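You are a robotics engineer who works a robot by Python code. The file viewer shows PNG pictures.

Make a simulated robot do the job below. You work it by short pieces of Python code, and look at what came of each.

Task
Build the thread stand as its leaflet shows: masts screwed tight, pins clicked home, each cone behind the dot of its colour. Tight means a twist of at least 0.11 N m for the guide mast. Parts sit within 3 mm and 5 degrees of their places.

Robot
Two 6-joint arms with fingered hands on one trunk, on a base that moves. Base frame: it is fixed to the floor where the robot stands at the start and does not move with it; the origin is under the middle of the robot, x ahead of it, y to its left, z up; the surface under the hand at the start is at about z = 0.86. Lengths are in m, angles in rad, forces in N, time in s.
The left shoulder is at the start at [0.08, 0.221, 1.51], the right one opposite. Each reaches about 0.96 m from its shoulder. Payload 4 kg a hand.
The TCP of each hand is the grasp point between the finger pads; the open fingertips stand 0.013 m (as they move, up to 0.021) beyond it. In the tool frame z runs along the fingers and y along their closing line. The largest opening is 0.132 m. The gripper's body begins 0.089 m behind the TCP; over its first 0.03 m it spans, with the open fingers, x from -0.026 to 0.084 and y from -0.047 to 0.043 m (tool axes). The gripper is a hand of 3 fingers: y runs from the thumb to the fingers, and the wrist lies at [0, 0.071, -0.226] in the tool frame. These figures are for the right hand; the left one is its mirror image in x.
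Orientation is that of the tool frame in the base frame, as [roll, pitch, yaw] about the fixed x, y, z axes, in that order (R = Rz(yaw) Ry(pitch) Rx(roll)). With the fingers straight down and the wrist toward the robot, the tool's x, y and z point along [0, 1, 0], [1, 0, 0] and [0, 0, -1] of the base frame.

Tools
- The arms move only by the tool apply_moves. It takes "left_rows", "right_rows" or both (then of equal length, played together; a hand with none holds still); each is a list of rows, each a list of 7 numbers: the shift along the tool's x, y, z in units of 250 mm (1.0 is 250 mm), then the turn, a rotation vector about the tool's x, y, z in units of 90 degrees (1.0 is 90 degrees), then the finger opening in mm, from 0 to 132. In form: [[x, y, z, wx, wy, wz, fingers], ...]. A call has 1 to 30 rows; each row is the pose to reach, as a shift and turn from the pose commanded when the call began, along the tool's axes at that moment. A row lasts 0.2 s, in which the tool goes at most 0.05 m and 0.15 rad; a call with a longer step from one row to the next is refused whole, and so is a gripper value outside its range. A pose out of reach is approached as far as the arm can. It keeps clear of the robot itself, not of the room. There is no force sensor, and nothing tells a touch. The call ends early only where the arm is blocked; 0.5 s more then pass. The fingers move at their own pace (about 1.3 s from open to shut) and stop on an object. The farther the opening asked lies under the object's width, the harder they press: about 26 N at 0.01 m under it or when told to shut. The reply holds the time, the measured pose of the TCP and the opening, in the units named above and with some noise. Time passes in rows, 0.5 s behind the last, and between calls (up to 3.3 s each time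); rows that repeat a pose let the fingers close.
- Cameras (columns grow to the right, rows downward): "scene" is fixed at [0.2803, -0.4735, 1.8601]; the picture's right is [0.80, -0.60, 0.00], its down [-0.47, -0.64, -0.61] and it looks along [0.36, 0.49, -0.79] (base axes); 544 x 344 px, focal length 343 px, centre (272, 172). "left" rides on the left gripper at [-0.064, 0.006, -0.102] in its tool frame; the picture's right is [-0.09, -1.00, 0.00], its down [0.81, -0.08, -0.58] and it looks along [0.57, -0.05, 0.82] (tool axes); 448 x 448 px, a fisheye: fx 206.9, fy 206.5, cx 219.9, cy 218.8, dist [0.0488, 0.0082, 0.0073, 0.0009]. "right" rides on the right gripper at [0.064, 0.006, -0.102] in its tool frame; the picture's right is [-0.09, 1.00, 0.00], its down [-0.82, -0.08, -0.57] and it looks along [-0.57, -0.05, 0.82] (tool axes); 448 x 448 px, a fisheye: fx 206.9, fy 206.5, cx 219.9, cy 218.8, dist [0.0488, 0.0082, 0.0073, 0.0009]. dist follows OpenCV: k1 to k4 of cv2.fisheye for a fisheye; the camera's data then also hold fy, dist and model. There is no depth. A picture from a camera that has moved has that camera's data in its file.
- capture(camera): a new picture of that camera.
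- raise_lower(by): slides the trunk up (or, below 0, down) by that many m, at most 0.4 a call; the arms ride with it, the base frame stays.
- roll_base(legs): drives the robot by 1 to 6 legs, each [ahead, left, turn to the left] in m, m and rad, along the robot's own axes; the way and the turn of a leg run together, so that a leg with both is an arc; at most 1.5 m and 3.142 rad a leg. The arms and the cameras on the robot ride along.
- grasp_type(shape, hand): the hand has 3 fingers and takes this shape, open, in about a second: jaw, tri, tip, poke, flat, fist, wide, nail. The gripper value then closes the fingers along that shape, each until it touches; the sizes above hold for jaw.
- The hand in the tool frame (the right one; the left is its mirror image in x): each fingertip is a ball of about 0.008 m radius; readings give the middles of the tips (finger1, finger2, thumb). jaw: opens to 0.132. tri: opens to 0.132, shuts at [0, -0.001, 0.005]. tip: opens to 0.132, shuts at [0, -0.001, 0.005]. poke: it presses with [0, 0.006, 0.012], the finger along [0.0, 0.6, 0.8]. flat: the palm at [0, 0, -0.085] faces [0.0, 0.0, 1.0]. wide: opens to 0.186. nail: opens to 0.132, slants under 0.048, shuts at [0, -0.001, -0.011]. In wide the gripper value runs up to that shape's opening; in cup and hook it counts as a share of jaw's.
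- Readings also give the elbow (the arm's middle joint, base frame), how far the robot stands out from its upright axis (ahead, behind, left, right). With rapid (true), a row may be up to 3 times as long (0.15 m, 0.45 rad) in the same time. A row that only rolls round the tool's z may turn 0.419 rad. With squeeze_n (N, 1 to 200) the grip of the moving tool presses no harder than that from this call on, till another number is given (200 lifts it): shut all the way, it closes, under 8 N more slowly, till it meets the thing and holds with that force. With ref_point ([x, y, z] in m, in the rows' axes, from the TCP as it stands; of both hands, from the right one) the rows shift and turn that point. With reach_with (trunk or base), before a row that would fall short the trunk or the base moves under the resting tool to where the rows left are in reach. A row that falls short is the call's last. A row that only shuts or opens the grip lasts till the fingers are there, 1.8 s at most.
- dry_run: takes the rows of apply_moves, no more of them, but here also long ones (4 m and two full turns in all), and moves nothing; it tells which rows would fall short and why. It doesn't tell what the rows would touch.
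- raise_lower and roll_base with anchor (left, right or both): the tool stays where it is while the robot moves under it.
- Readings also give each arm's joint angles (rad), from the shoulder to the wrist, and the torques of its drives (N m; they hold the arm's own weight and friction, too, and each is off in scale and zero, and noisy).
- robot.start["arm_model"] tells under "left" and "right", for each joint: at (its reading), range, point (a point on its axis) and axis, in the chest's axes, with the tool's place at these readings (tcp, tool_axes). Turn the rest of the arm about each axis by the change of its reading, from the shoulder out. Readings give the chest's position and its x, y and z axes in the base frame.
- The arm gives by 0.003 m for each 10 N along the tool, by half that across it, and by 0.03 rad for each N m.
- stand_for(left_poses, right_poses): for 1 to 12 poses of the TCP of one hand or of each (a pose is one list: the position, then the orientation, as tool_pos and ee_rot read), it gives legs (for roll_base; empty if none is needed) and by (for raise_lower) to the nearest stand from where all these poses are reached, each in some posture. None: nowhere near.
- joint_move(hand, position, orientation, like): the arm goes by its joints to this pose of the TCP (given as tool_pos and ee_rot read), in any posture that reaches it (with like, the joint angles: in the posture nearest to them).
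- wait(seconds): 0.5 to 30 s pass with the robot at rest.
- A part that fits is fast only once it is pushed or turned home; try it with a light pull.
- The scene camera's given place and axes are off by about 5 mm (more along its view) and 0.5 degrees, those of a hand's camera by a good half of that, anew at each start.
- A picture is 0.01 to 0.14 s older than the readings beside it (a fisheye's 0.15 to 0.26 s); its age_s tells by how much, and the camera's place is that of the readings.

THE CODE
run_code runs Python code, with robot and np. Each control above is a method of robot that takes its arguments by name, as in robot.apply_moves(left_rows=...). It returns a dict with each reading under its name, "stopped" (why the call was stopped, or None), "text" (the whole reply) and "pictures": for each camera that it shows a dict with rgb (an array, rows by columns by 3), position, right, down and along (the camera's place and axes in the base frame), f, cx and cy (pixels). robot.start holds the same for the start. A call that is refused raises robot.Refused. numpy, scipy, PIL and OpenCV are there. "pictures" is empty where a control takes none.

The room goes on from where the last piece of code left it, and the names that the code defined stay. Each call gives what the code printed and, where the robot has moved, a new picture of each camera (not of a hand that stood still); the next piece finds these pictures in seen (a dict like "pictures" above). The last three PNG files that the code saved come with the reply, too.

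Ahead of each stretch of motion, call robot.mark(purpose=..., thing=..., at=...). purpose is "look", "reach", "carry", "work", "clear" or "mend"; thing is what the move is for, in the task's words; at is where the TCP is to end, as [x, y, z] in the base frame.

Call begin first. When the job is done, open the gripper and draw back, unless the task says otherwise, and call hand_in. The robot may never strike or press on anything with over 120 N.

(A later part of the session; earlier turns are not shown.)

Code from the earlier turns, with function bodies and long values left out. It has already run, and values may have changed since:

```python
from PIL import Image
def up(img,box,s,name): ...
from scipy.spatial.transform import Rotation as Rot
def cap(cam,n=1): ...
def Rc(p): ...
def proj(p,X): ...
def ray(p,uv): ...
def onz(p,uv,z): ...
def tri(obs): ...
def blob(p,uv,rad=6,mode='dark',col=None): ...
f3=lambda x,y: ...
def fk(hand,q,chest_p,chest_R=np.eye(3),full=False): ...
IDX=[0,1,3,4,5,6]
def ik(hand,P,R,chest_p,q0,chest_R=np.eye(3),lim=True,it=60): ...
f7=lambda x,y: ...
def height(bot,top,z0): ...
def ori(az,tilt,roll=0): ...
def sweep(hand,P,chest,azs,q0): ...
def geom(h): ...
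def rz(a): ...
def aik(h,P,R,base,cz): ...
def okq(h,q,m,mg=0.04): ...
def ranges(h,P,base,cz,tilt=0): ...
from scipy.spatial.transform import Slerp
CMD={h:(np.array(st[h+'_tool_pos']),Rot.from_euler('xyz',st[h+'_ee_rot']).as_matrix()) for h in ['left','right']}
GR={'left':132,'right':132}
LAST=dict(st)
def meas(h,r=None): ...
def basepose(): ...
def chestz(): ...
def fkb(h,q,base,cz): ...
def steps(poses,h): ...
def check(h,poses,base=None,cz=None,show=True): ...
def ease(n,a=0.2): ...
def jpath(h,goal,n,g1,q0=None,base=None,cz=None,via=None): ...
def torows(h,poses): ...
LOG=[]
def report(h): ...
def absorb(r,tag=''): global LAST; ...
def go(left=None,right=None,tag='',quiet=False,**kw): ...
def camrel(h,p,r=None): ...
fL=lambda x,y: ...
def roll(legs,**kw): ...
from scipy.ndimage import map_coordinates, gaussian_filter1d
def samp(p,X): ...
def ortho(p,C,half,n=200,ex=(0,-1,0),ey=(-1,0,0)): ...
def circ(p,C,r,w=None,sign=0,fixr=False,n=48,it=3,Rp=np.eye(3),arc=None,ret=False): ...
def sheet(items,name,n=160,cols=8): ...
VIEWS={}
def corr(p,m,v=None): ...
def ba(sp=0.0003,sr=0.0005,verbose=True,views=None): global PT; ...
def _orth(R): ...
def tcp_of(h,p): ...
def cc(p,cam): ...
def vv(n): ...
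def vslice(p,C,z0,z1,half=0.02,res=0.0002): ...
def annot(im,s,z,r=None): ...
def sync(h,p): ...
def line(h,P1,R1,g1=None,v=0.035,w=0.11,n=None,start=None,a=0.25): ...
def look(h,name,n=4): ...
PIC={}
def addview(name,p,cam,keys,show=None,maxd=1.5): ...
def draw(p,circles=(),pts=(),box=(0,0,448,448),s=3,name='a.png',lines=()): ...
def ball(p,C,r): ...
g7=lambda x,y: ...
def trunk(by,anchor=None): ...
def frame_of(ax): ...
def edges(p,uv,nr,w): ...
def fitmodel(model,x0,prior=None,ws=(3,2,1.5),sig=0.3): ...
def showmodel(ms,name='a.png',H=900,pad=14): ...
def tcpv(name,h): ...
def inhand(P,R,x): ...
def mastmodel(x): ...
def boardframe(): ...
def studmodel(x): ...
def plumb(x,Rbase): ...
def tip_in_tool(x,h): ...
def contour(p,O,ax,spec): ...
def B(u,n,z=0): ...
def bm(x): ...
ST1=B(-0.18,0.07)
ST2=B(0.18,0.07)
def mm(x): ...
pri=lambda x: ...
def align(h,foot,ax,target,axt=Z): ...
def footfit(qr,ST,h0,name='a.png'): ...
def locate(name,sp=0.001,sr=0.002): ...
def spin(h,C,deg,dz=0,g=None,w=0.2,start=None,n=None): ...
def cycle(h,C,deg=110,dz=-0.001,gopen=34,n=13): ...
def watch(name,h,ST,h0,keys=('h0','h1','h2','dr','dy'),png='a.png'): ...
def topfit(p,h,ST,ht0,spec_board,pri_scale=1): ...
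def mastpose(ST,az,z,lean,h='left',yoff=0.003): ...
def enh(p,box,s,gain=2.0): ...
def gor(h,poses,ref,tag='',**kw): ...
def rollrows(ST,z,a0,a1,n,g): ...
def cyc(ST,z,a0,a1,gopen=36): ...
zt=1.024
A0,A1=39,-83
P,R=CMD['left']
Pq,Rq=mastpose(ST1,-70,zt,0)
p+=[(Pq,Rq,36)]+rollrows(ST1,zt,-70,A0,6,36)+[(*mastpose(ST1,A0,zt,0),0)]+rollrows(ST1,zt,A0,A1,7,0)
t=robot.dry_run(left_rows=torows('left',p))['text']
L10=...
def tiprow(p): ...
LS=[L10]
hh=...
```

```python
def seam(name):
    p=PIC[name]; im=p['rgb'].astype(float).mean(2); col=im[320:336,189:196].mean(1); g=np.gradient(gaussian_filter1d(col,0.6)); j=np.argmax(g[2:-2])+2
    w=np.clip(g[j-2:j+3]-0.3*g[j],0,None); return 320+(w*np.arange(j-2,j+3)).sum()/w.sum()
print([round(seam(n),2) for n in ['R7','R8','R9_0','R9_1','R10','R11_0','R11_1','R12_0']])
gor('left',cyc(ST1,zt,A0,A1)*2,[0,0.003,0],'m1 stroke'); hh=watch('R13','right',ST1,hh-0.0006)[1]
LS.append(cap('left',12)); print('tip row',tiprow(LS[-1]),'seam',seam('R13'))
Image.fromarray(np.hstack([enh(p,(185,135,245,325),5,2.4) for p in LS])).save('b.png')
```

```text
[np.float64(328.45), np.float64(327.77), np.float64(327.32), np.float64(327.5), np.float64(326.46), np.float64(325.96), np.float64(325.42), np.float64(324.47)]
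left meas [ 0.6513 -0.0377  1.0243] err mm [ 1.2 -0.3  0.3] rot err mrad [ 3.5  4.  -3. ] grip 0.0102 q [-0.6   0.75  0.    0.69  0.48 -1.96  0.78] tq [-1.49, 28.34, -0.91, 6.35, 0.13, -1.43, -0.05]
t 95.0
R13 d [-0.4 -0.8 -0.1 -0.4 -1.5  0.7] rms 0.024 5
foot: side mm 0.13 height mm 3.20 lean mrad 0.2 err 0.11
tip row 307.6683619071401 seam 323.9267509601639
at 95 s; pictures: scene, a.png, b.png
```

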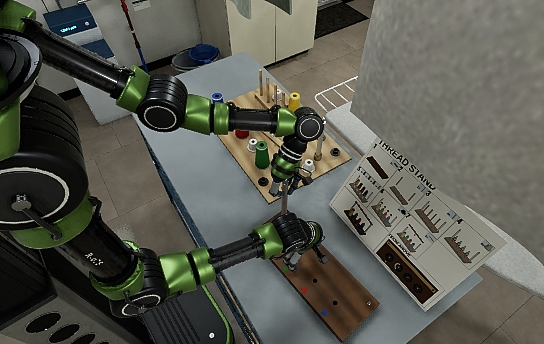

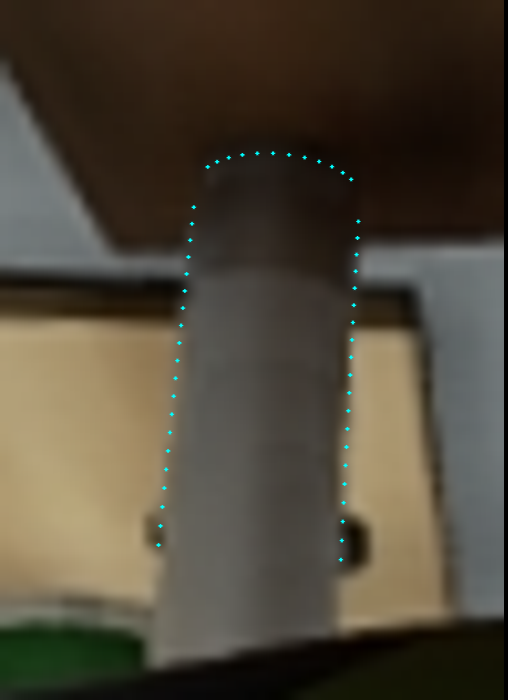

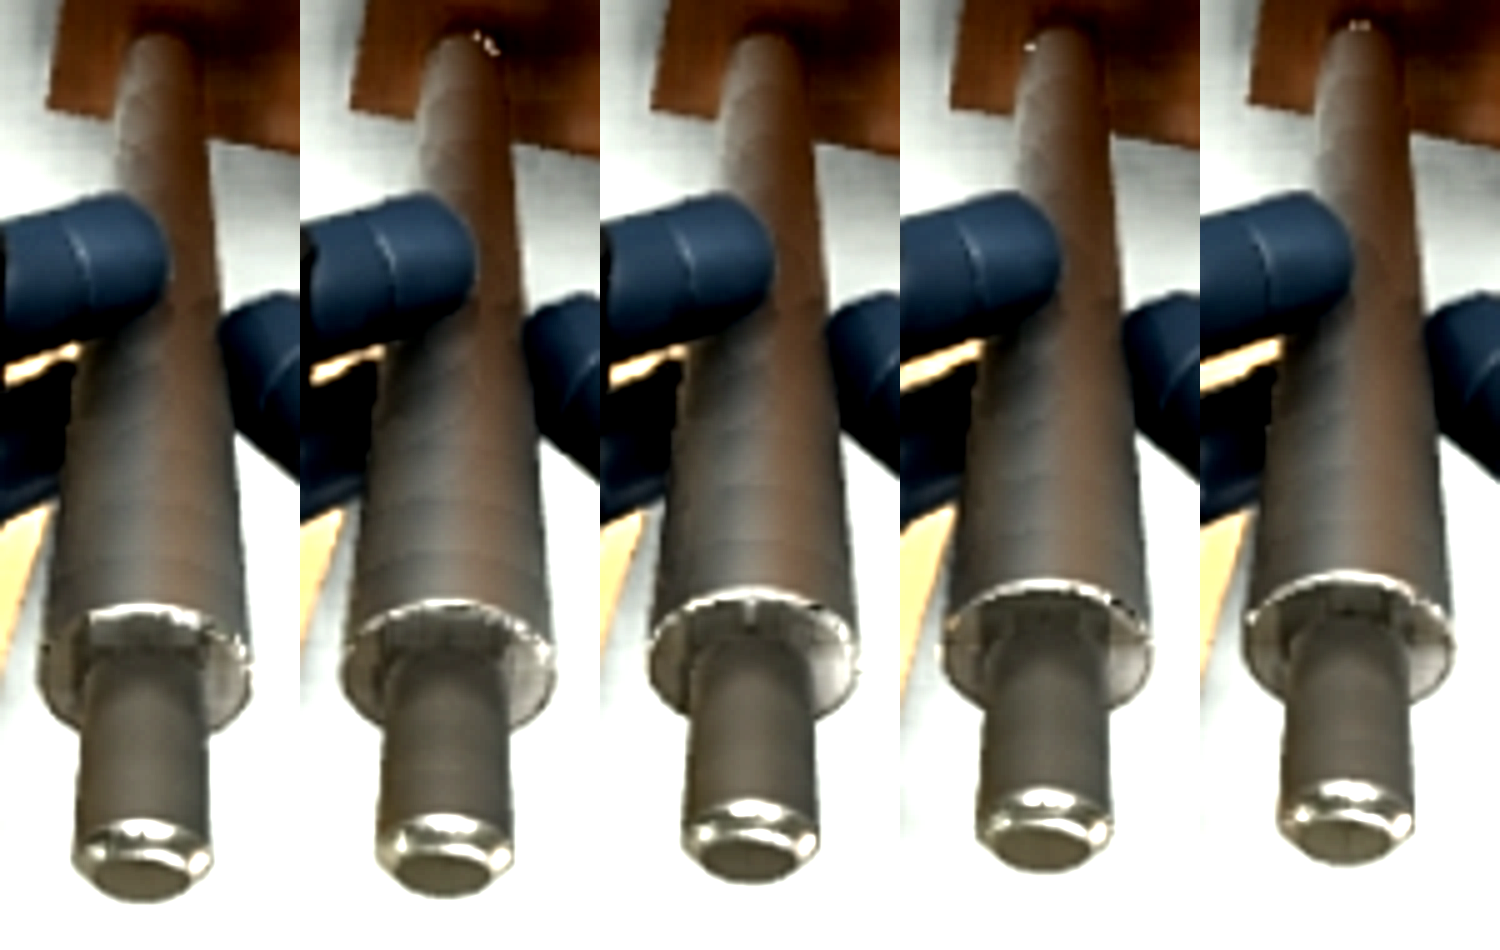

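```python
gor('left',cyc(ST1,zt,A0,A1),[0,0.003,0],'m1 stroke'); hh=watch('R14','right',ST1,0.001)[1]
LS.append(cap('left',12)); print('tip row',tiprow(LS[-1]),'seam',seam('R14'))
Image.fromarray(np.hstack([enh(p,(185,135,245,325),6,2.4) for p in LS[-3:]])).save('b.png')
```

```text
left meas [ 0.651  -0.0378  1.0244] err mm [ 0.9 -0.4  0.4] rot err mrad [-5.  8.  6.] grip 0.0086 q [-0.59  0.75  0.    0.7   0.48 -1.96  0.79] tq [-0.3, 29.2, -0.93, 5.66, -0.44, -1.37, -0.1]
t 101.3
R14 d [-0.4 -0.7 -0.   0.1 -1.4  0.9] rms 0.021 5
foot: side mm 0.14 height mm 3.07 lean mrad 2.1 err 0.12
tip row 306.2304891613651 seam 323.64254492108654
at 101 s; pictures: scene, a.png, b.png
```

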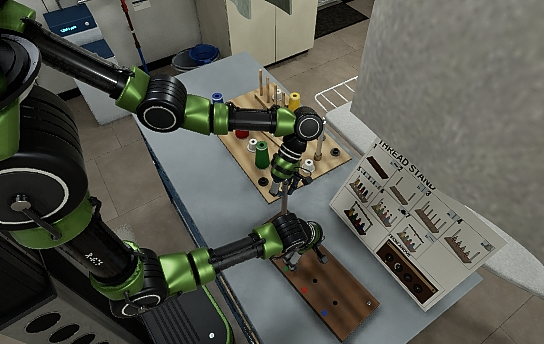

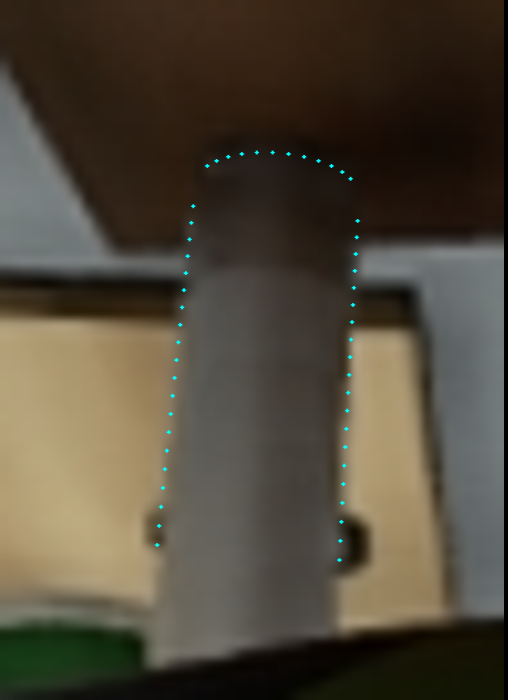

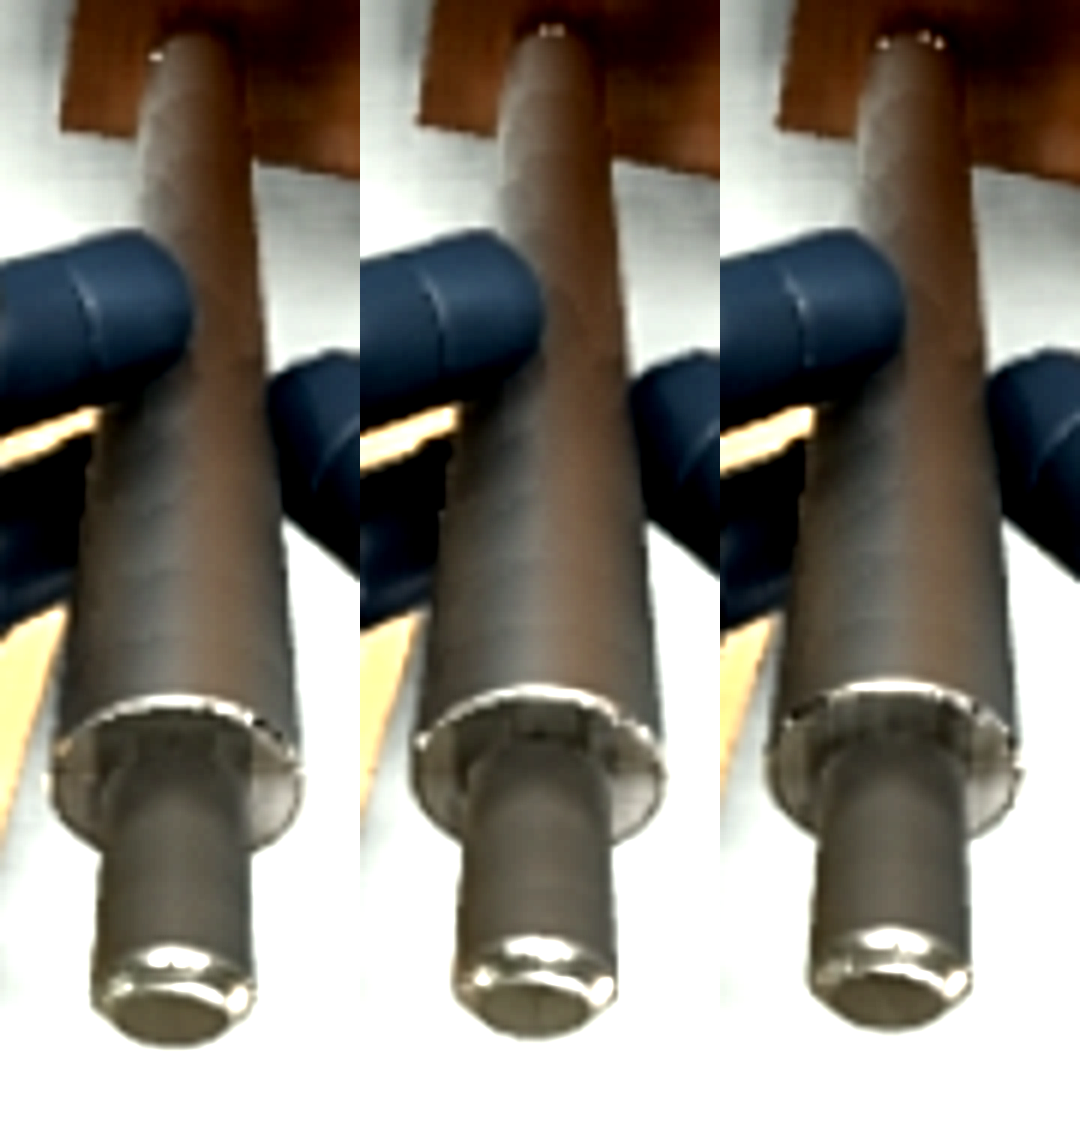

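```python
def one(name):
    gor('left',cyc(ST1,zt,A0,A1),[0,0.003,0],'m1 stroke'); PIC[name]=cap('right',8)
    LS.append(cap('left',12)); print('tip row',tiprow(LS[-1]),'seam',seam(name),LAST['left_fingertips'])
    Image.fromarray(np.hstack([enh(p,(185,135,245,325),6,2.4) for p in LS[-3:]])).save('b.png')
one('R15')
```

```text
left meas [ 0.6502 -0.0353  1.0233] err mm [ 0.1  2.1 -0.7] rot err mrad [-4.5  4.1  3. ] grip 0.0077 q [-0.59  0.74  0.    0.7   0.48 -1.96  0.79] tq [-2.33, 33.09, -0.86, 7.83, 0.61, -0.17, -0.52]
t 107.2
tip row 304.90580925715057 seam 323.73239424811635 [[-0.0127, 0.0145, 0.0065], [0.0126, -0.0021, 0.0016], [0.0002, -0.0102, 0.0013]]
at 107 s; pictures: scene, b.png
```

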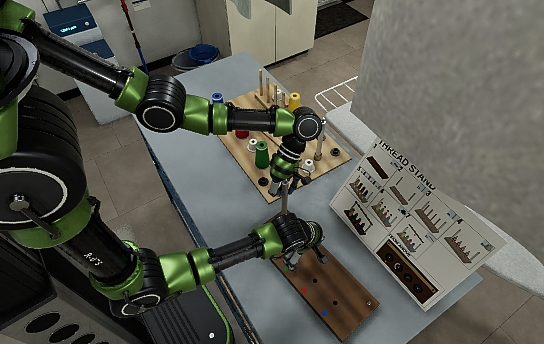

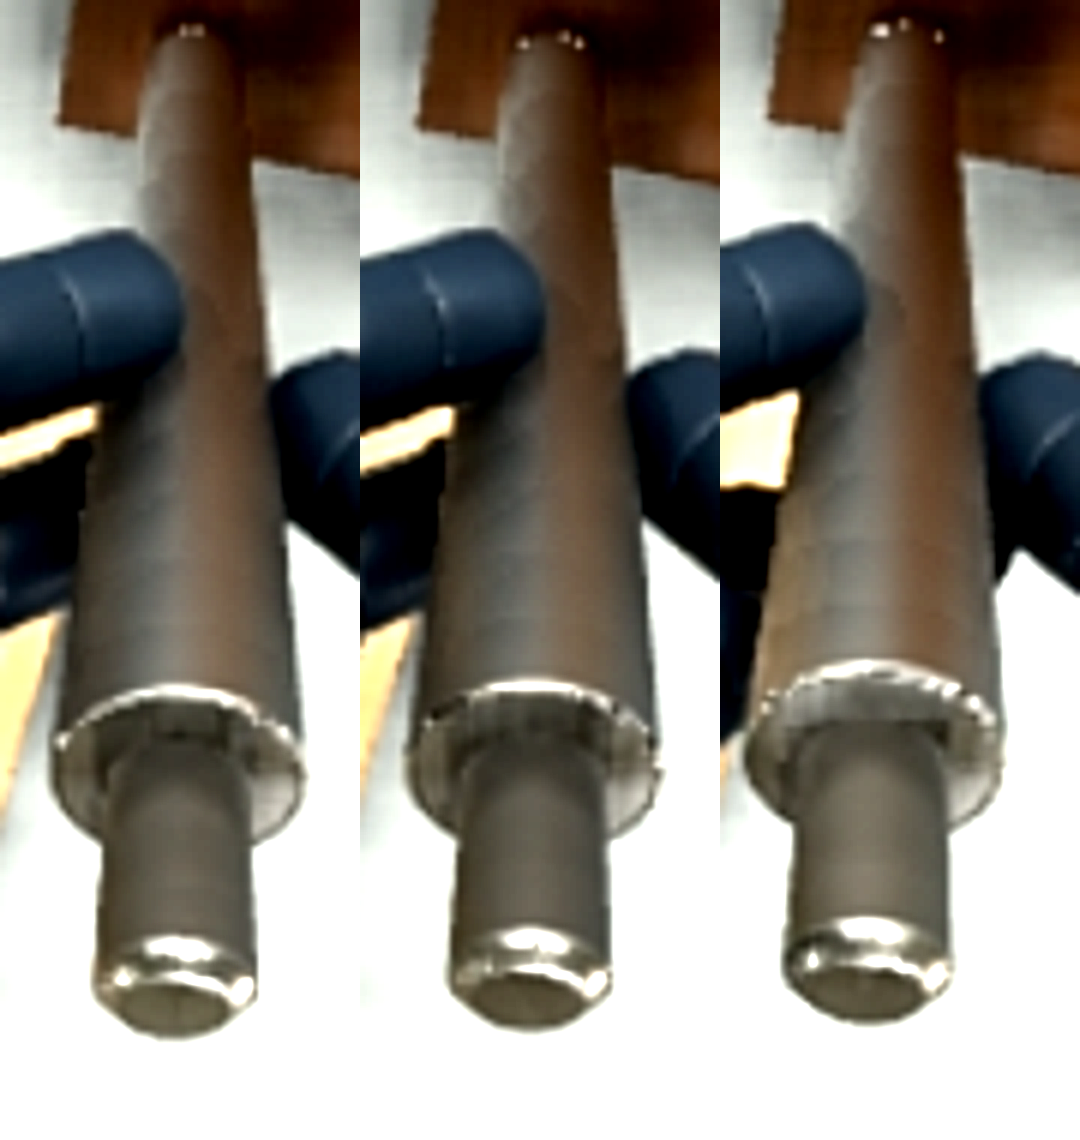

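```python
def wrench(h,dtau):
    q=np.array(LAST[h+'_joint angles']); b=basepose(); Rb=rz(b[2])
    p,r,pts,axs=fk(h,q,np.array(LAST['chest position']),np.array(LAST['chest axes']).T,True)
    J=np.array([np.r_[np.cross(axs[i],p-pts[i]),axs[i]] for i in IDX]); sg=np.array([0.4,1.0,0.5,0.2,0.35,0.1])
    A=np.vstack([J/sg[:,None],np.diag([1/30,1/30,1/30,1/0.4,1/0.4,1/2.])]); w=np.linalg.lstsq(A,np.r_[np.array(dtau)[IDX]/sg,np.zeros(6)],rcond=None)[0]
    return w,np.sqrt(np.diag(np.linalg.inv(A.T@A)))
T=np.array([l['r']['left_joint torques'] for l in LOG if l['tag']=='m1 stroke'][2:]); print(T); T0=T[:-1].mean(0)
print(wrench('left',T[-1]-T0))
p=[(*mastpose(ST1,A1,zt,0),36)]+rollrows(ST1,zt,A1,A1+45,3,36)+[(*mastpose(ST1,A1+45,zt,0),0)]+rollrows(ST1,zt,A1+45,A1,6,0)
gor('left',p,[0,0.003,0],'m1 tight',squeeze_n=200); PIC['R16']=cap('right',8)
LS.append(cap('left',12)); print('tip row',tiprow(LS[-1]),'seam',seam('R16'),LAST['left_fingertips'])
print(wrench('left',np.array(LAST['left_joint torques'])-T0))
Image.fromarray(np.hstack([enh(p,(185,135,245,325),6,2.4) for p in LS[-3:]])).save('b.png')
```

```text
[[-0.89 26.34 -0.76  4.93 -0.25 -1.9   0.11]
 [-1.53 27.48 -1.    5.13  0.12 -2.09  0.11]
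 [-1.28 26.88 -0.81  5.05 -0.03 -2.18  0.11]
 [-0.88 25.48 -0.74  5.24 -0.14 -2.28  0.14]
 [-1.49 28.34 -0.91  6.35  0.13 -1.43 -0.05]
 [-0.3  29.2  -0.93  5.66 -0.44 -1.37 -0.1 ]
 [-2.33 33.09 -0.86  7.83  0.61 -0.17 -0.52]]
(array([ 4.9259, -6.9242,  1.3966,  0.107 ,  0.0246,  0.045 ]), array([1.6103, 1.335 , 1.657 , 0.2563, 0.3515, 0.1825]))
left meas [ 0.6506 -0.0353  1.0238] err mm [ 0.5  2.1 -0.2] rot err mrad [0.8 1.7 8. ] grip 0.0082 q [-0.59  0.74  0.    0.71  0.48 -1.96  0.8 ] tq [-1.96, 34.35, -1.18, 7.92, 0.42, -0.21, -0.49]
t 112.0
tip row 304.2639702324477 seam 323.5952631756002 [[-0.0123, 0.0147, 0.005], [0.0118, 0.0013, 0.0026], [-0.0001, -0.0103, 0.0015]]
(array([ 5.6914, -6.524 ,  2.424 ,  0.1809,  0.0556, -0.0149]), array([1.6105, 1.3363, 1.6526, 0.2569, 0.3511, 0.182 ]))
at 112 s; pictures: scene, b.png
```

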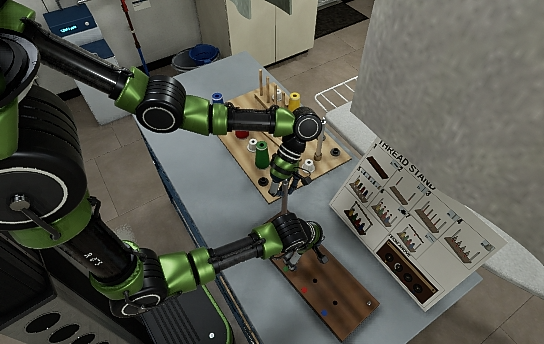

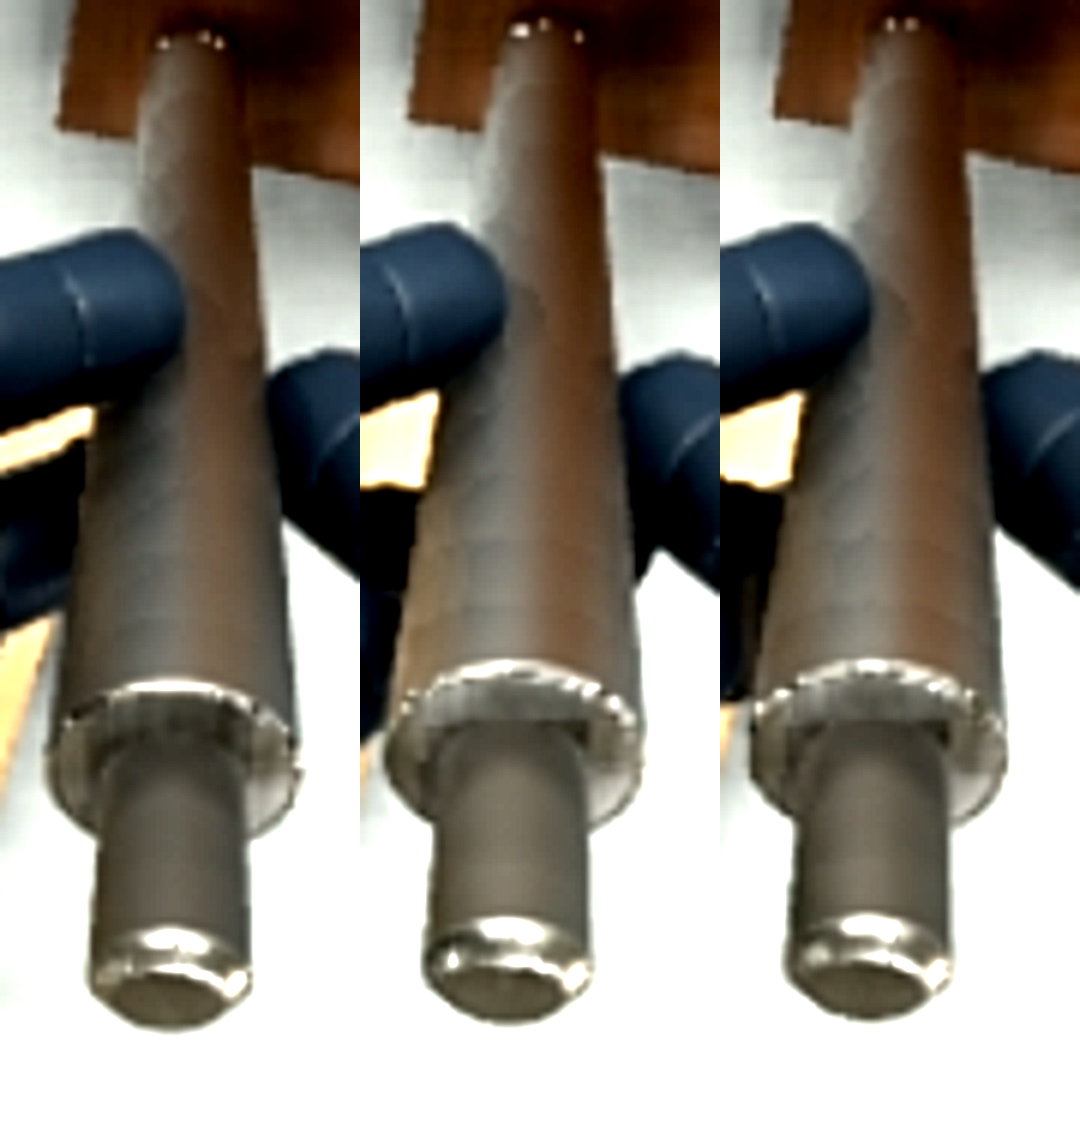

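```python
def route(h,wps,v=0.04,w=0.125,rad=0.04,n=None,start=None,a=0.2):
    """flowing path through waypoints (P,R,g); corners are rounded over about rad"""
    K=[start or (*CMD[h],GR[h])]+[(np.array(p,float),r,g) for p,r,g in wps]
    L=[max(np.linalg.norm(b[0]-a_[0]),np.linalg.norm(Rot.from_matrix(b[1]@a_[1].T).as_rotvec())*v/w,1e-4) for a_,b in zip(K,K[1:])]
    S=np.r_[0,np.cumsum(L)]; ds=0.001; s=np.linspace(0,S[-1],max(int(S[-1]/ds),20)); ds=s[1]
    X=np.stack([np.interp(s,S,[k[0][i] for k in K]) for i in range(3)]+[np.interp(s,S,[k[2] for k in K])],1)
    Q=Slerp(S,Rot.from_matrix([k[1] for k in K]))(np.clip(s,0,S[-1])).as_quat()
    for i in range(1,len(Q)):
        if Q[i]@Q[i-1]<0: Q[i]*=-1
    Y=np.hstack([X,Q]); m=min(int(rad/ds),len(s)-1)
    if m>1 and len(K)>2:
        Yp=np.vstack([2*Y[0]-Y[m:0:-1],Y,2*Y[-1]-Y[-2:-m-2:-1]]); k=np.ones(2*m+1)/(2*m+1)
        Y=np.stack([np.convolve(Yp[:,i],k,'valid') for i in range(8)],1)
    n=n or max(2,int(np.ceil(S[-1]/v/(1-0.75*a))))
    out=[]
    for e in ease(n,a)*S[-1]:
        y=np.array([np.interp(e,s,Y[:,i]) for i in range(8)]); out.append((y[:3],Rot.from_quat(y[4:]).as_matrix(),float(np.clip(y[3],0,132))))
    out[-1]=K[-1]; return out
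def hold(h,n,at=None): return [at or (*CMD[h],GR[h])]*n
def pad(a,b):
    n=max(len(a),len(b)); return a+[a[-1]]*(n-len(a)),b+[b[-1]]*(n-len(b))
def dry(left=None,right=None):
    a={}
    if left: a['left_rows']=torows('left',left); check('left',left,show=False)
    if right: a['right_rows']=torows('right',right); check('right',right,show=False)
    t=robot.dry_run(**a)['text']; t=[l for l in t.split('\n') if 'fingertips at' not in l]; print(t); return not any('fall short' in l for l in t)
M2=np.array([0.9129,0.0867])
for cz in [1.46,1.48,1.50]: print(cz,ranges('right',(0.913,0.085,1.024),basepose(),cz))
print(ranges('right',(*ST2[:2],1.024),basepose(),1.58))
print('leaflet top left',tri([(vv('S'),(377.0,136.5)),(vv('L1'),(447,165))]) if False else '')
P,R=CMD['left']
pl=[(P,R,50)]+route('left',[(P+[0,0,0.105],ori(-70,0),55),((0.60,0.20,1.13),ori(-35,35),55)],start=(P,R,50),rad=0.03)
P,R=CMD['right']; Rg2=ori(132,0); Pg2=np.r_[M2,1.024]-0.003*Rg2[:,1]
pr=hold('right',3)+route('right',[((0.61,-0.20,0.96),ori(92,0),75),((0.68,-0.19,1.16),ori(105,0),70),(Pg2+[0,0,0.175],Rg2,56)],rad=0.05)
pl,pr=pad(pl,pr); print(len(pl)); dry(pl,pr)
for a,b in zip(pl,pr): print(a[0].round(3),b[0].round(3),np.linalg.norm((a[0]-b[0])[:2]).round(3))
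```

```text
1.46 [(62, 98), (114, 150)]
1.48 [(68, 98), (114, 144)]
1.5 [(78, 98), (114, 134)]
[(-60, 50), (68, 176)]
leaflet top left 
23
1 [ 0.65  -0.037  1.039] [-0.6   0.74  0.    0.75  0.5  -1.99  0.85] 0.026 elb [0.44 0.16 1.33] BAD
2 [ 0.65  -0.037  1.066] [-0.59  0.71  0.    0.88  0.55 -2.05  0.95] 0.04 elb [0.44 0.17 1.32] BAD
3 [ 0.65  -0.037  1.103] [-0.59  0.69  0.    1.03  0.62 -2.11  1.1 ] 0.059 elb [0.43 0.17 1.32] BAD
4 [ 0.648 -0.026  1.126] [-0.56  0.63  0.    1.2   0.68 -2.15  1.22] 0.086 elb [0.42 0.19 1.3 ] BAD
5 [0.641 0.004 1.129] [-0.51  0.51  0.    1.41  0.72 -2.14  1.26] 0.126 elb [0.4  0.22 1.27] BAD
6 [0.635 0.036 1.129] [-0.45  0.4   0.    1.6   0.76 -2.12  1.28] 0.166 elb [0.37 0.25 1.25] BAD
7 [0.628 0.068 1.129] [-0.37  0.29  0.    1.75  0.79 -2.08  1.28] 0.202 elb [0.34 0.27 1.23] BAD
8 [0.621 0.1   1.13 ] [-0.29  0.18  0.    1.87  0.82 -2.03  1.25] 0.234 elb [0.31 0.29 1.22] BAD
left rows 23 bad 8 max step [0.0369 0.1156]
right rows 23 bad 0 max step [0.0383 0.0492]
['left hand would fall short: row 3, 4, 5, 6, 7, 8, 9, 10, 11, 12, 13, 14, 15, 16, 17, 18, 19, 20, 21, 22, 23 (row 3: joint 5 at its end (1 is at the shoulder); short by 0.025 m and 0.052 rad; another posture of the arm reaches the last pose; with reach_with the robot looks for a place from which the rows are in reach)']
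[ 0.65  -0.037  1.024] [ 0.609 -0.185  0.89 ] 0.153
[ 0.65  -0.037  1.039] [ 0.609 -0.185  0.89 ] 0.153
[ 0.65  -0.037  1.066] [ 0.609 -0.185  0.89 ] 0.153
[ 0.65  -0.037  1.103] [ 0.609 -0.188  0.903] 0.156
[ 0.648 -0.026  1.126] [ 0.61  -0.192  0.923] 0.171
[0.641 0.004 1.129] [ 0.612 -0.196  0.949] 0.202
[0.635 0.036 1.129] [ 0.619 -0.198  0.982] 0.234
[0.628 0.068 1.129] [ 0.631 -0.197  1.019] 0.265
[0.621 0.1   1.13 ] [ 0.643 -0.195  1.055] 0.296
[0.614 0.132 1.13 ] [ 0.656 -0.193  1.091] 0.328
[0.608 0.164 1.13 ] [ 0.669 -0.191  1.126] 0.36
[0.603 0.187 1.13 ] [ 0.685 -0.18   1.151] 0.376
[0.6  0.2  1.13] [ 0.707 -0.158  1.164] 0.374
[0.6  0.2  1.13] [ 0.731 -0.129  1.168] 0.355
[0.6  0.2  1.13] [ 0.756 -0.1    1.173] 0.338
[0.6  0.2  1.13] [ 0.78  -0.071  1.177] 0.326
[0.6  0.2  1.13] [ 0.805 -0.042  1.181] 0.317
[0.6  0.2  1.13] [ 0.829 -0.013  1.185] 0.313
[0.6  0.2  1.13] [0.854 0.016 1.189] 0.313
[0.6  0.2  1.13] [0.876 0.042 1.193] 0.318
[0.6  0.2  1.13] [0.894 0.063 1.195] 0.324
[0.6  0.2  1.13] [0.907 0.079 1.198] 0.33
[0.6  0.2  1.13] [0.915 0.089 1.199] 0.334
at 112 s; pictures: scene
```

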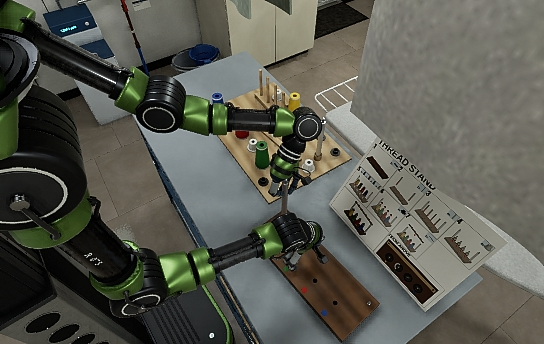

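```python
P,R=CMD['left']
pl=[(P,R,50)]+route('left',[(P+[0,0,0.10],ori(-38,0),55),((0.62,0.22,1.12),ori(-25,35),55)],start=(P,R,50),rad=0.025)
pr=hold('right',6)+route('right',[((0.61,-0.195,0.96),ori(92,0),75),((0.615,-0.16,1.12),ori(100,0),70),((0.72,-0.02,1.13),ori(112,0),62),(Pg2+[0,0,0.175],Rg2,56)],rad=0.035)
pl,pr=pad(pl,pr); print(len(pl)); ok=dry(pl,pr)
for a,b in zip(pl,pr):
    W=b[0]+b[1]@np.array([0,0.071,-0.226]); print(a[0].round(3),b[0].round(3),np.linalg.norm((a[0]-b[0])[:2]).round(3),proj(vv('S'),W)[0].round(0))
```

```text
25
left rows 25 bad 0 max step [0.0375 0.1172]
right rows 25 bad 0 max step [0.0398 0.0595]
['every row is in reach']
[ 0.65  -0.037  1.024] [ 0.609 -0.185  0.89 ] 0.153 [287. 234.]
[ 0.65  -0.037  1.029] [ 0.609 -0.185  0.89 ] 0.153 [287. 234.]
[ 0.65  -0.037  1.038] [ 0.609 -0.185  0.89 ] 0.153 [287. 234.]
[ 0.65  -0.037  1.051] [ 0.609 -0.185  0.89 ] 0.153 [287. 234.]
[ 0.65  -0.037  1.066] [ 0.609 -0.185  0.89 ] 0.153 [287. 234.]
[ 0.65  -0.037  1.081] [ 0.609 -0.185  0.89 ] 0.153 [287. 234.]
[ 0.65  -0.037  1.096] [ 0.609 -0.187  0.904] 0.155 [288. 232.]
[ 0.65  -0.037  1.111] [ 0.61  -0.19   0.925] 0.158 [289. 228.]
[ 0.649 -0.029  1.122] [ 0.61  -0.192  0.954] 0.168 [291. 223.]
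[0.645 0.004 1.123] [ 0.611 -0.188  0.991] 0.195 [291. 214.]
[0.641 0.041 1.123] [ 0.612 -0.18   1.03 ] 0.223 [291. 202.]
[0.637 0.078 1.122] [ 0.613 -0.171  1.069] 0.251 [290. 189.]
[0.632 0.116 1.122] [ 0.617 -0.161  1.105] 0.277 [289. 174.]
[0.628 0.153 1.121] [ 0.632 -0.138  1.121] 0.291 [290. 159.]
[0.624 0.184 1.121] [ 0.655 -0.106  1.124] 0.292 [290. 143.]
[0.622 0.206 1.12 ] [ 0.679 -0.074  1.126] 0.287 [291. 129.]
[0.62 0.22 1.12] [ 0.703 -0.043  1.128] 0.276 [291. 115.]
[0.62 0.22 1.12] [ 0.731 -0.016  1.134] 0.261 [295. 102.]
[0.62 0.22 1.12] [0.763 0.004 1.145] 0.259 [303.  88.]
[0.62 0.22 1.12] [0.796 0.022 1.157] 0.265 [311.  74.]
[0.62 0.22 1.12] [0.829 0.041 1.169] 0.276 [319.  61.]
[0.62 0.22 1.12] [0.861 0.058 1.18 ] 0.29 [326.  48.]
[0.62 0.22 1.12] [0.885 0.072 1.188] 0.304 [332.  39.]
[0.62 0.22 1.12] [0.904 0.082 1.195] 0.315 [336.  32.]
[0.62 0.22 1.12] [0.915 0.089 1.199] 0.323 [338.  27.]
at 112 s; pictures: scene
```

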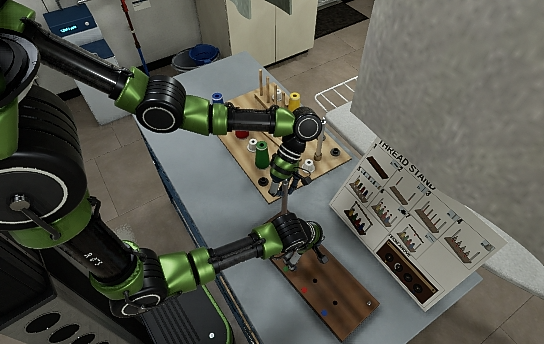

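```python
robot.mark(purpose='reach',thing='second mast (right hand), as the left lets go of the first',at=Pg2.tolist())
go(pl,pr,tag='swap')
R17=look('right','R17'); L17=look('left','L17'); S17=cap('scene',4)
trunk(-0.10,'left')
R18=look('right','R18'); S18=cap('scene',4)
up(S17['rgb'],(200,0,420,280),4,'a.png'); up(R18['rgb'],(0,0,448,448),3,'b.png'); up(L17['rgb'],(0,0,448,448),2,'c.png')
```

```text
left meas [0.6208 0.2206 1.12  ] err mm [0.8 0.6 0. ] rot err mrad [1.2 1.5 2.1] grip 0.0546 q [ 0.06 -0.12  0.    2.1   0.9  -1.75  1.13] tq [-1.38, 8.57, -0.84, 6.76, 0.47, 0.33, -0.35]
right meas [0.9169 0.0891 1.1994] err mm [1.8 0.4 0.4] rot err mrad [-4.  -0.1  2.8] grip 0.0566 q [-0.25  0.96  0.    0.8   0.34 -1.15  2.61] tq [-0.05, 33.56, 2.61, 5.73, 0.05, 0.19, -0.23]
t 119.6 chest [0.133, 0.1008, 1.5804]
R17 tcp [0.9154 0.0883 1.1987] off cmd mm [ 0.2 -0.4 -0.3] mrad [-4.   0.3  2.5] | reading-cam [1.5 0.8 0.7]
L17 tcp [0.6217 0.2216 1.1196] off cmd mm [ 1.7  1.6 -0.4] mrad [1.2 4.3 1.4] | reading-cam [-0.9 -1.   0.4]
stopped None chest [0.1337, 0.1011, 1.4802] t 121.6
left meas [0.6208 0.2208 1.1199] err mm [ 0.8  0.8 -0.1] rot err mrad [1.2 1.5 2.1] grip 0.0546 q [ 0.06  0.01  0.    2.29  0.98 -1.94  1.4 ] tq [-1.48, 11.22, -1.02, 5.6, 0.33, 0.49, -0.36]
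right meas [0.9165 0.0881 1.0989] err mm [ 1.4 -0.6  0.1] rot err mrad [-4.  -0.1  2.8] grip 0.0566 q [-0.25  0.96  0.    0.81  0.34 -1.15  2.61] tq [-0.3, 33.7, 3.02, 5.81, 0.05, 0.28, -0.3]
R18 tcp [0.9152 0.0881 1.0991] off cmd mm [ 0.1 -0.6  0.3] mrad [-2.3  1.1  3.8] | reading-cam [ 1.3  0.  -0.2]
at 122 s; pictures: scene, right, left, a.png, b.png, c.png
```

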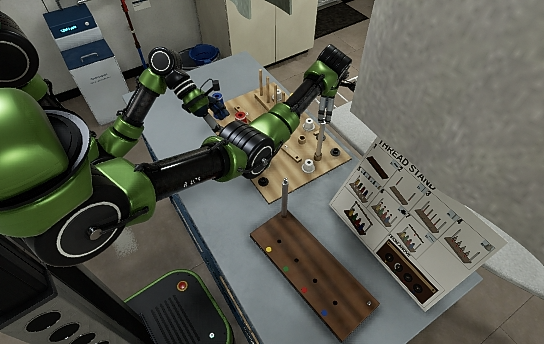

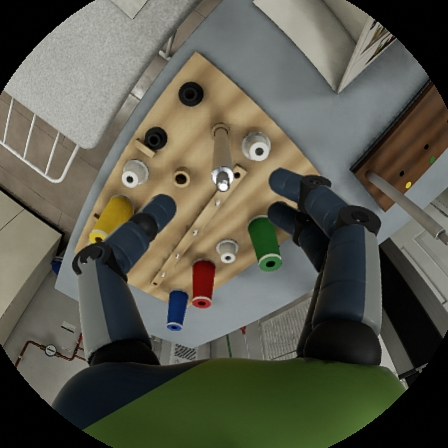

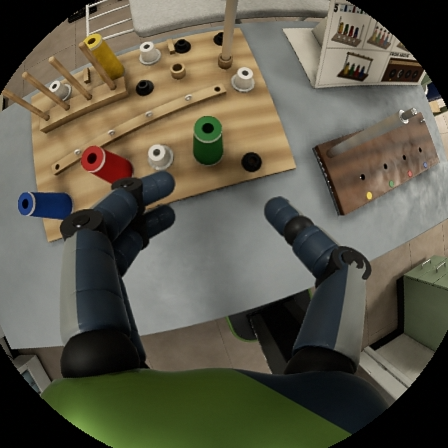

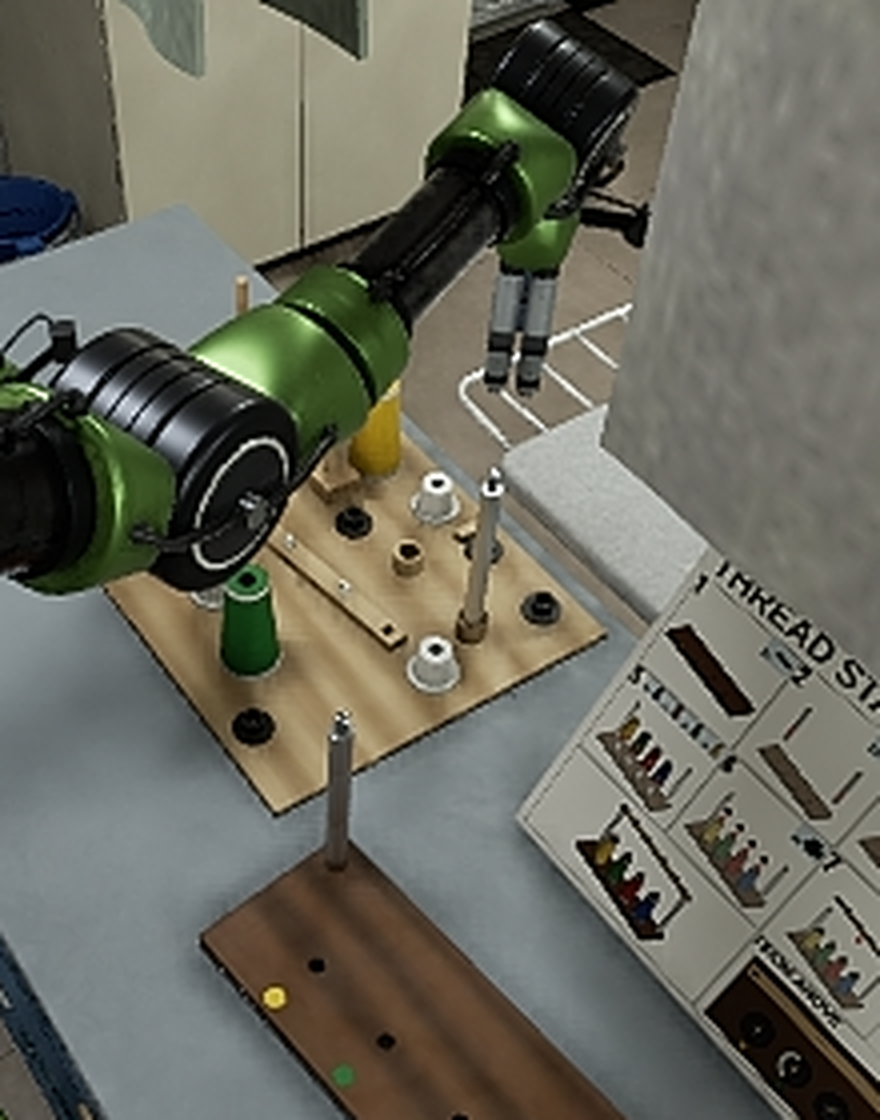

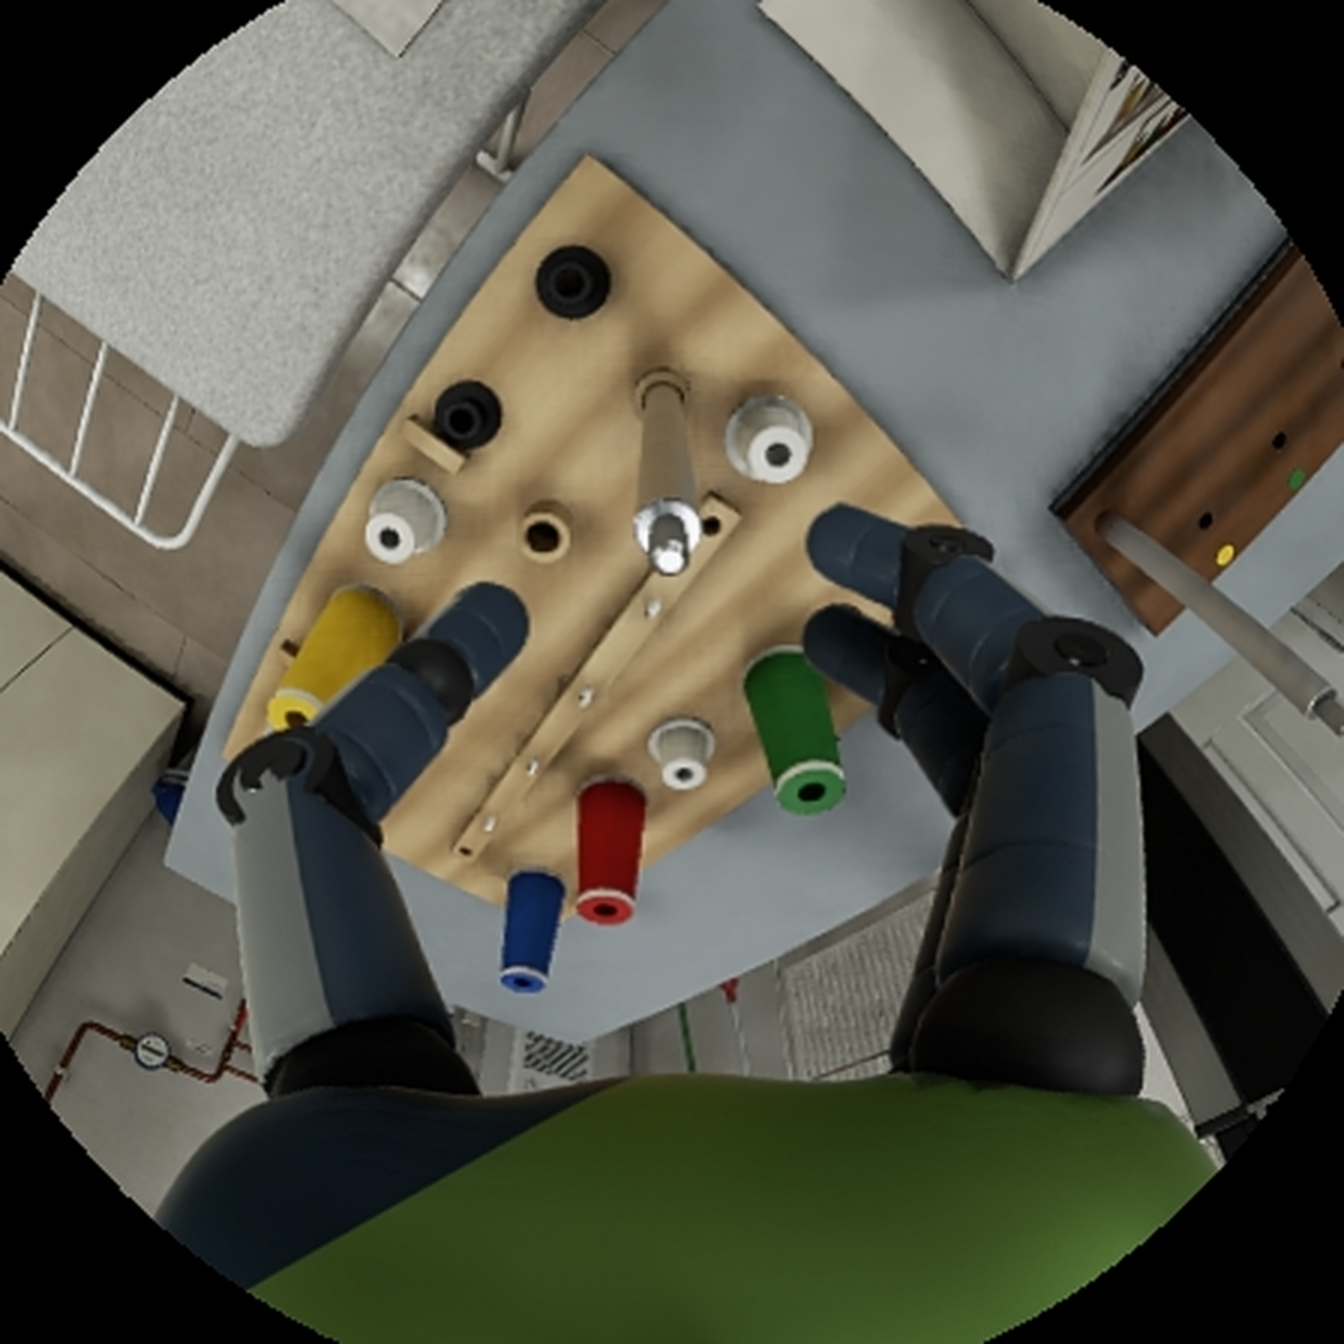

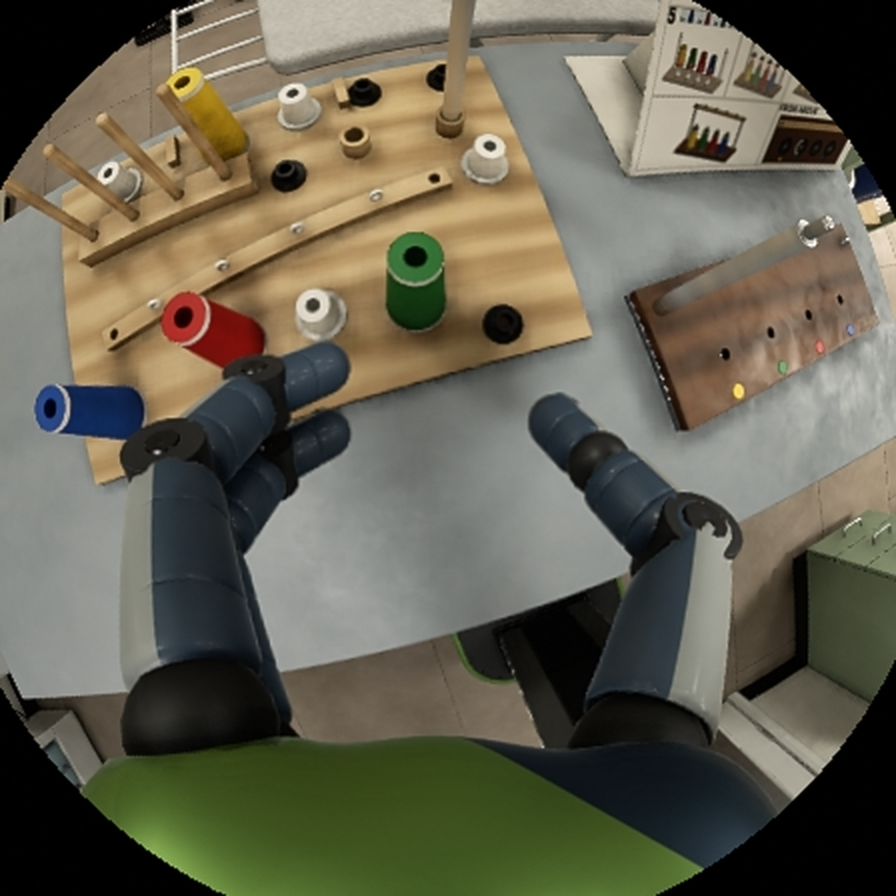

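```python
addview('R18',R18,'right',['red','green','blue','seatA','seatB','seatC','h0','h1','dy','dg'],None,maxd=4)
addview('L17',L17,'left',['red','green','blue','yellow','seatA','seatB','seatC','seatD','barL','barR','h0','h1','h2','h3','dy'],None,maxd=4)
addview('R17',R17,'right',['red','green','blue','seatA','seatB','seatC','h0','dy'],'a.png',maxd=4)
addview('S17',S17,'scene',['h0','h1','h2','h3','dy','dg','dr','db','green','seatB','seatC'],None,maxd=4)
for k in list(VIEWS):
    if k[0]=='R' and k not in('R0','R1','R2','R5','R6','R17','R18'): VIEWS[k]['skip']=True
BAV=lambda:[k for k in VIEWS if not VIEWS[k].get('skip')]
ba(0.0008,0.0015,2,BAV()); Cb,ub,nb=boardframe(); print(Cb,ub)
def m2(x):
    O=np.array([x[0],x[1],1.056]); ax=np.array([x[2],x[3],1.]); ht=x[4]
    sp=lambda a,b:[('s',a,0.009,b,0.009,1,14),('s',a,0.009,b,0.009,-1,14)]
    return [(vv('R18'),O,ax,[('c',ht,0.009,-110,110,22)]+sp(-0.15,-0.01)),(vv('L3'),O,ax,[('c',ht,0.009,-100,100,14)]+sp(-0.15,-0.01)),(vv('S17'),O,ax,sp(-0.15,-0.015)),(vv('L17'),O,ax,sp(-0.15,-0.08))]
x,sd,e=fitmodel(m2,[0.913,0.0866,0,0,0],ws=(3,2,1.5)); print(x*1000,sd*1000,e); showmodel(m2(x),'b.png',H=600); XM2=x
print('R18 tcp',tcpv('R18','right')[0],CMD['right'][0])
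```

```text
cost 56.7 n 248
scene [-2.4  2.1  7.1  5.3  4.3 10.5] +- [2.1 2.2 2.  1.7 1.8 1.4]
left [-0.  -1.1 -0.4 -5.9 -3.3  1.6] +- [0.6 0.7 1.5 1.1 1.1 1.5]
right [-0.8  1.2 -1.2 -4.1  3.  -1. ] +- [0.6 1.  1.2 1.2 1.6 1.3]
S rms 0.06 max 0.13 dg None
S0 rms 0.03 max 0.04 dr None
R0 rms 0.09 max 0.2 dr [ 0.3  0.1 -0.1 -0.   0.1  0.7]
R1 rms 0.08 max 0.17 dy [ 0.   0.2  1.  -0.   0.8 -0.5]
R2 rms 0.07 max 0.12 h2 [-0.5  0.2  0.6 -0.5  0.1 -0.7]
L1 rms 0.05 max 0.13 dy [-0.2 -0.2 -0.8 -0.6 -1.6 -0.4]
L2 rms 0.06 max 0.14 seatA [ 0.3 -0.1  0.1  0.2  0.3  0.2]
L3 rms 0.11 max 0.29 h0 [ 0.4 -0.5 -1.1  0.6  0.6 -0.8]
L4 rms 0.17 max 0.43 dy [-0.9  0.5  1.  -1.1 -1.1  0.5]
L5 rms 0.12 max 0.26 h0 [-0.1 -0.3  0.9 -0.7  0.7 -0.5]
R5 rms 0.05 max 0.11 h1 [-0.4 -0.6 -0.4  0.6 -0.1 -0.4]
R6 rms 0.02 max 0.04 dy [ 0.4 -0.2 -0.3  0.1  0.6 -0.4]
R18 rms 0.22 max 0.84 dg [ 0.1  0.4 -1.1  0.2 -0.8  1. ]
L17 rms 0.06 max 0.14 seatA [ 0.3  0.5 -0.1  1.1  0.6  1.2]
R17 rms 0.06 max 0.14 seatC [-0.   0.1  0.1 -0.8 -0.3  0.1]
S17 rms 0.06 max 0.17 h0 None
barL [0.8277 0.4892 0.8807] [0.8 0.9 1.5]
barR [0.8477 0.1299 0.8807] [0.5 0.5 1.5]
blue [0.7468 0.5052 0.9738] [0.7 0.9 1.4]
db [ 0.5515 -0.3408  0.8831] [0.6 0.6 1.5]
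dg [ 0.5461 -0.1805  0.8831] [0.5 0.5 1.5]
dr [ 0.5488 -0.2607  0.8831] [0.6 0.5 1.5]
dy [ 0.5435 -0.1006  0.883 ] [0.5 0.5 1.5]
green [0.7331 0.19   0.9738] [0.5 0.5 1.4]
h0 [ 0.5855 -0.099   0.8824] [0.4 0.5 1.5]
h1 [ 0.5882 -0.1792  0.8824] [0.5 0.5 1.5]
h2 [ 0.5908 -0.2594  0.8824] [0.5 0.5 1.5]
h3 [ 0.5935 -0.3392  0.8824] [0.6 0.6 1.5]
red [0.7584 0.3593 0.9738] [0.6 0.6 1.4]
seatA [0.7533 0.276  0.9038] [0.5 0.6 1.4]
seatB [0.8536 0.0722 0.9038] [0.5 0.5 1.4]
seatC [0.9947 0.2315 0.9038] [0.6 0.7 1.4]
seatD [1.0065 0.4497 0.9038] [0.9 0.9 1.4]
yellow [0.9894 0.3204 0.9738] [0.7 0.7 1.4]
[ 0.5895 -0.2192  0.8824] [ 0.0332 -0.9994  0.    ]
[913.4604  87.6372   0.5757  -3.4336   1.8161] [0.0905 0.0839 1.3473 1.345  0.189 ] 0.14512070865152893
R18 tcp [0.9154 0.0878 1.1002] [0.9151 0.0887 1.0988]
at 122 s; pictures: a.png, b.png
```

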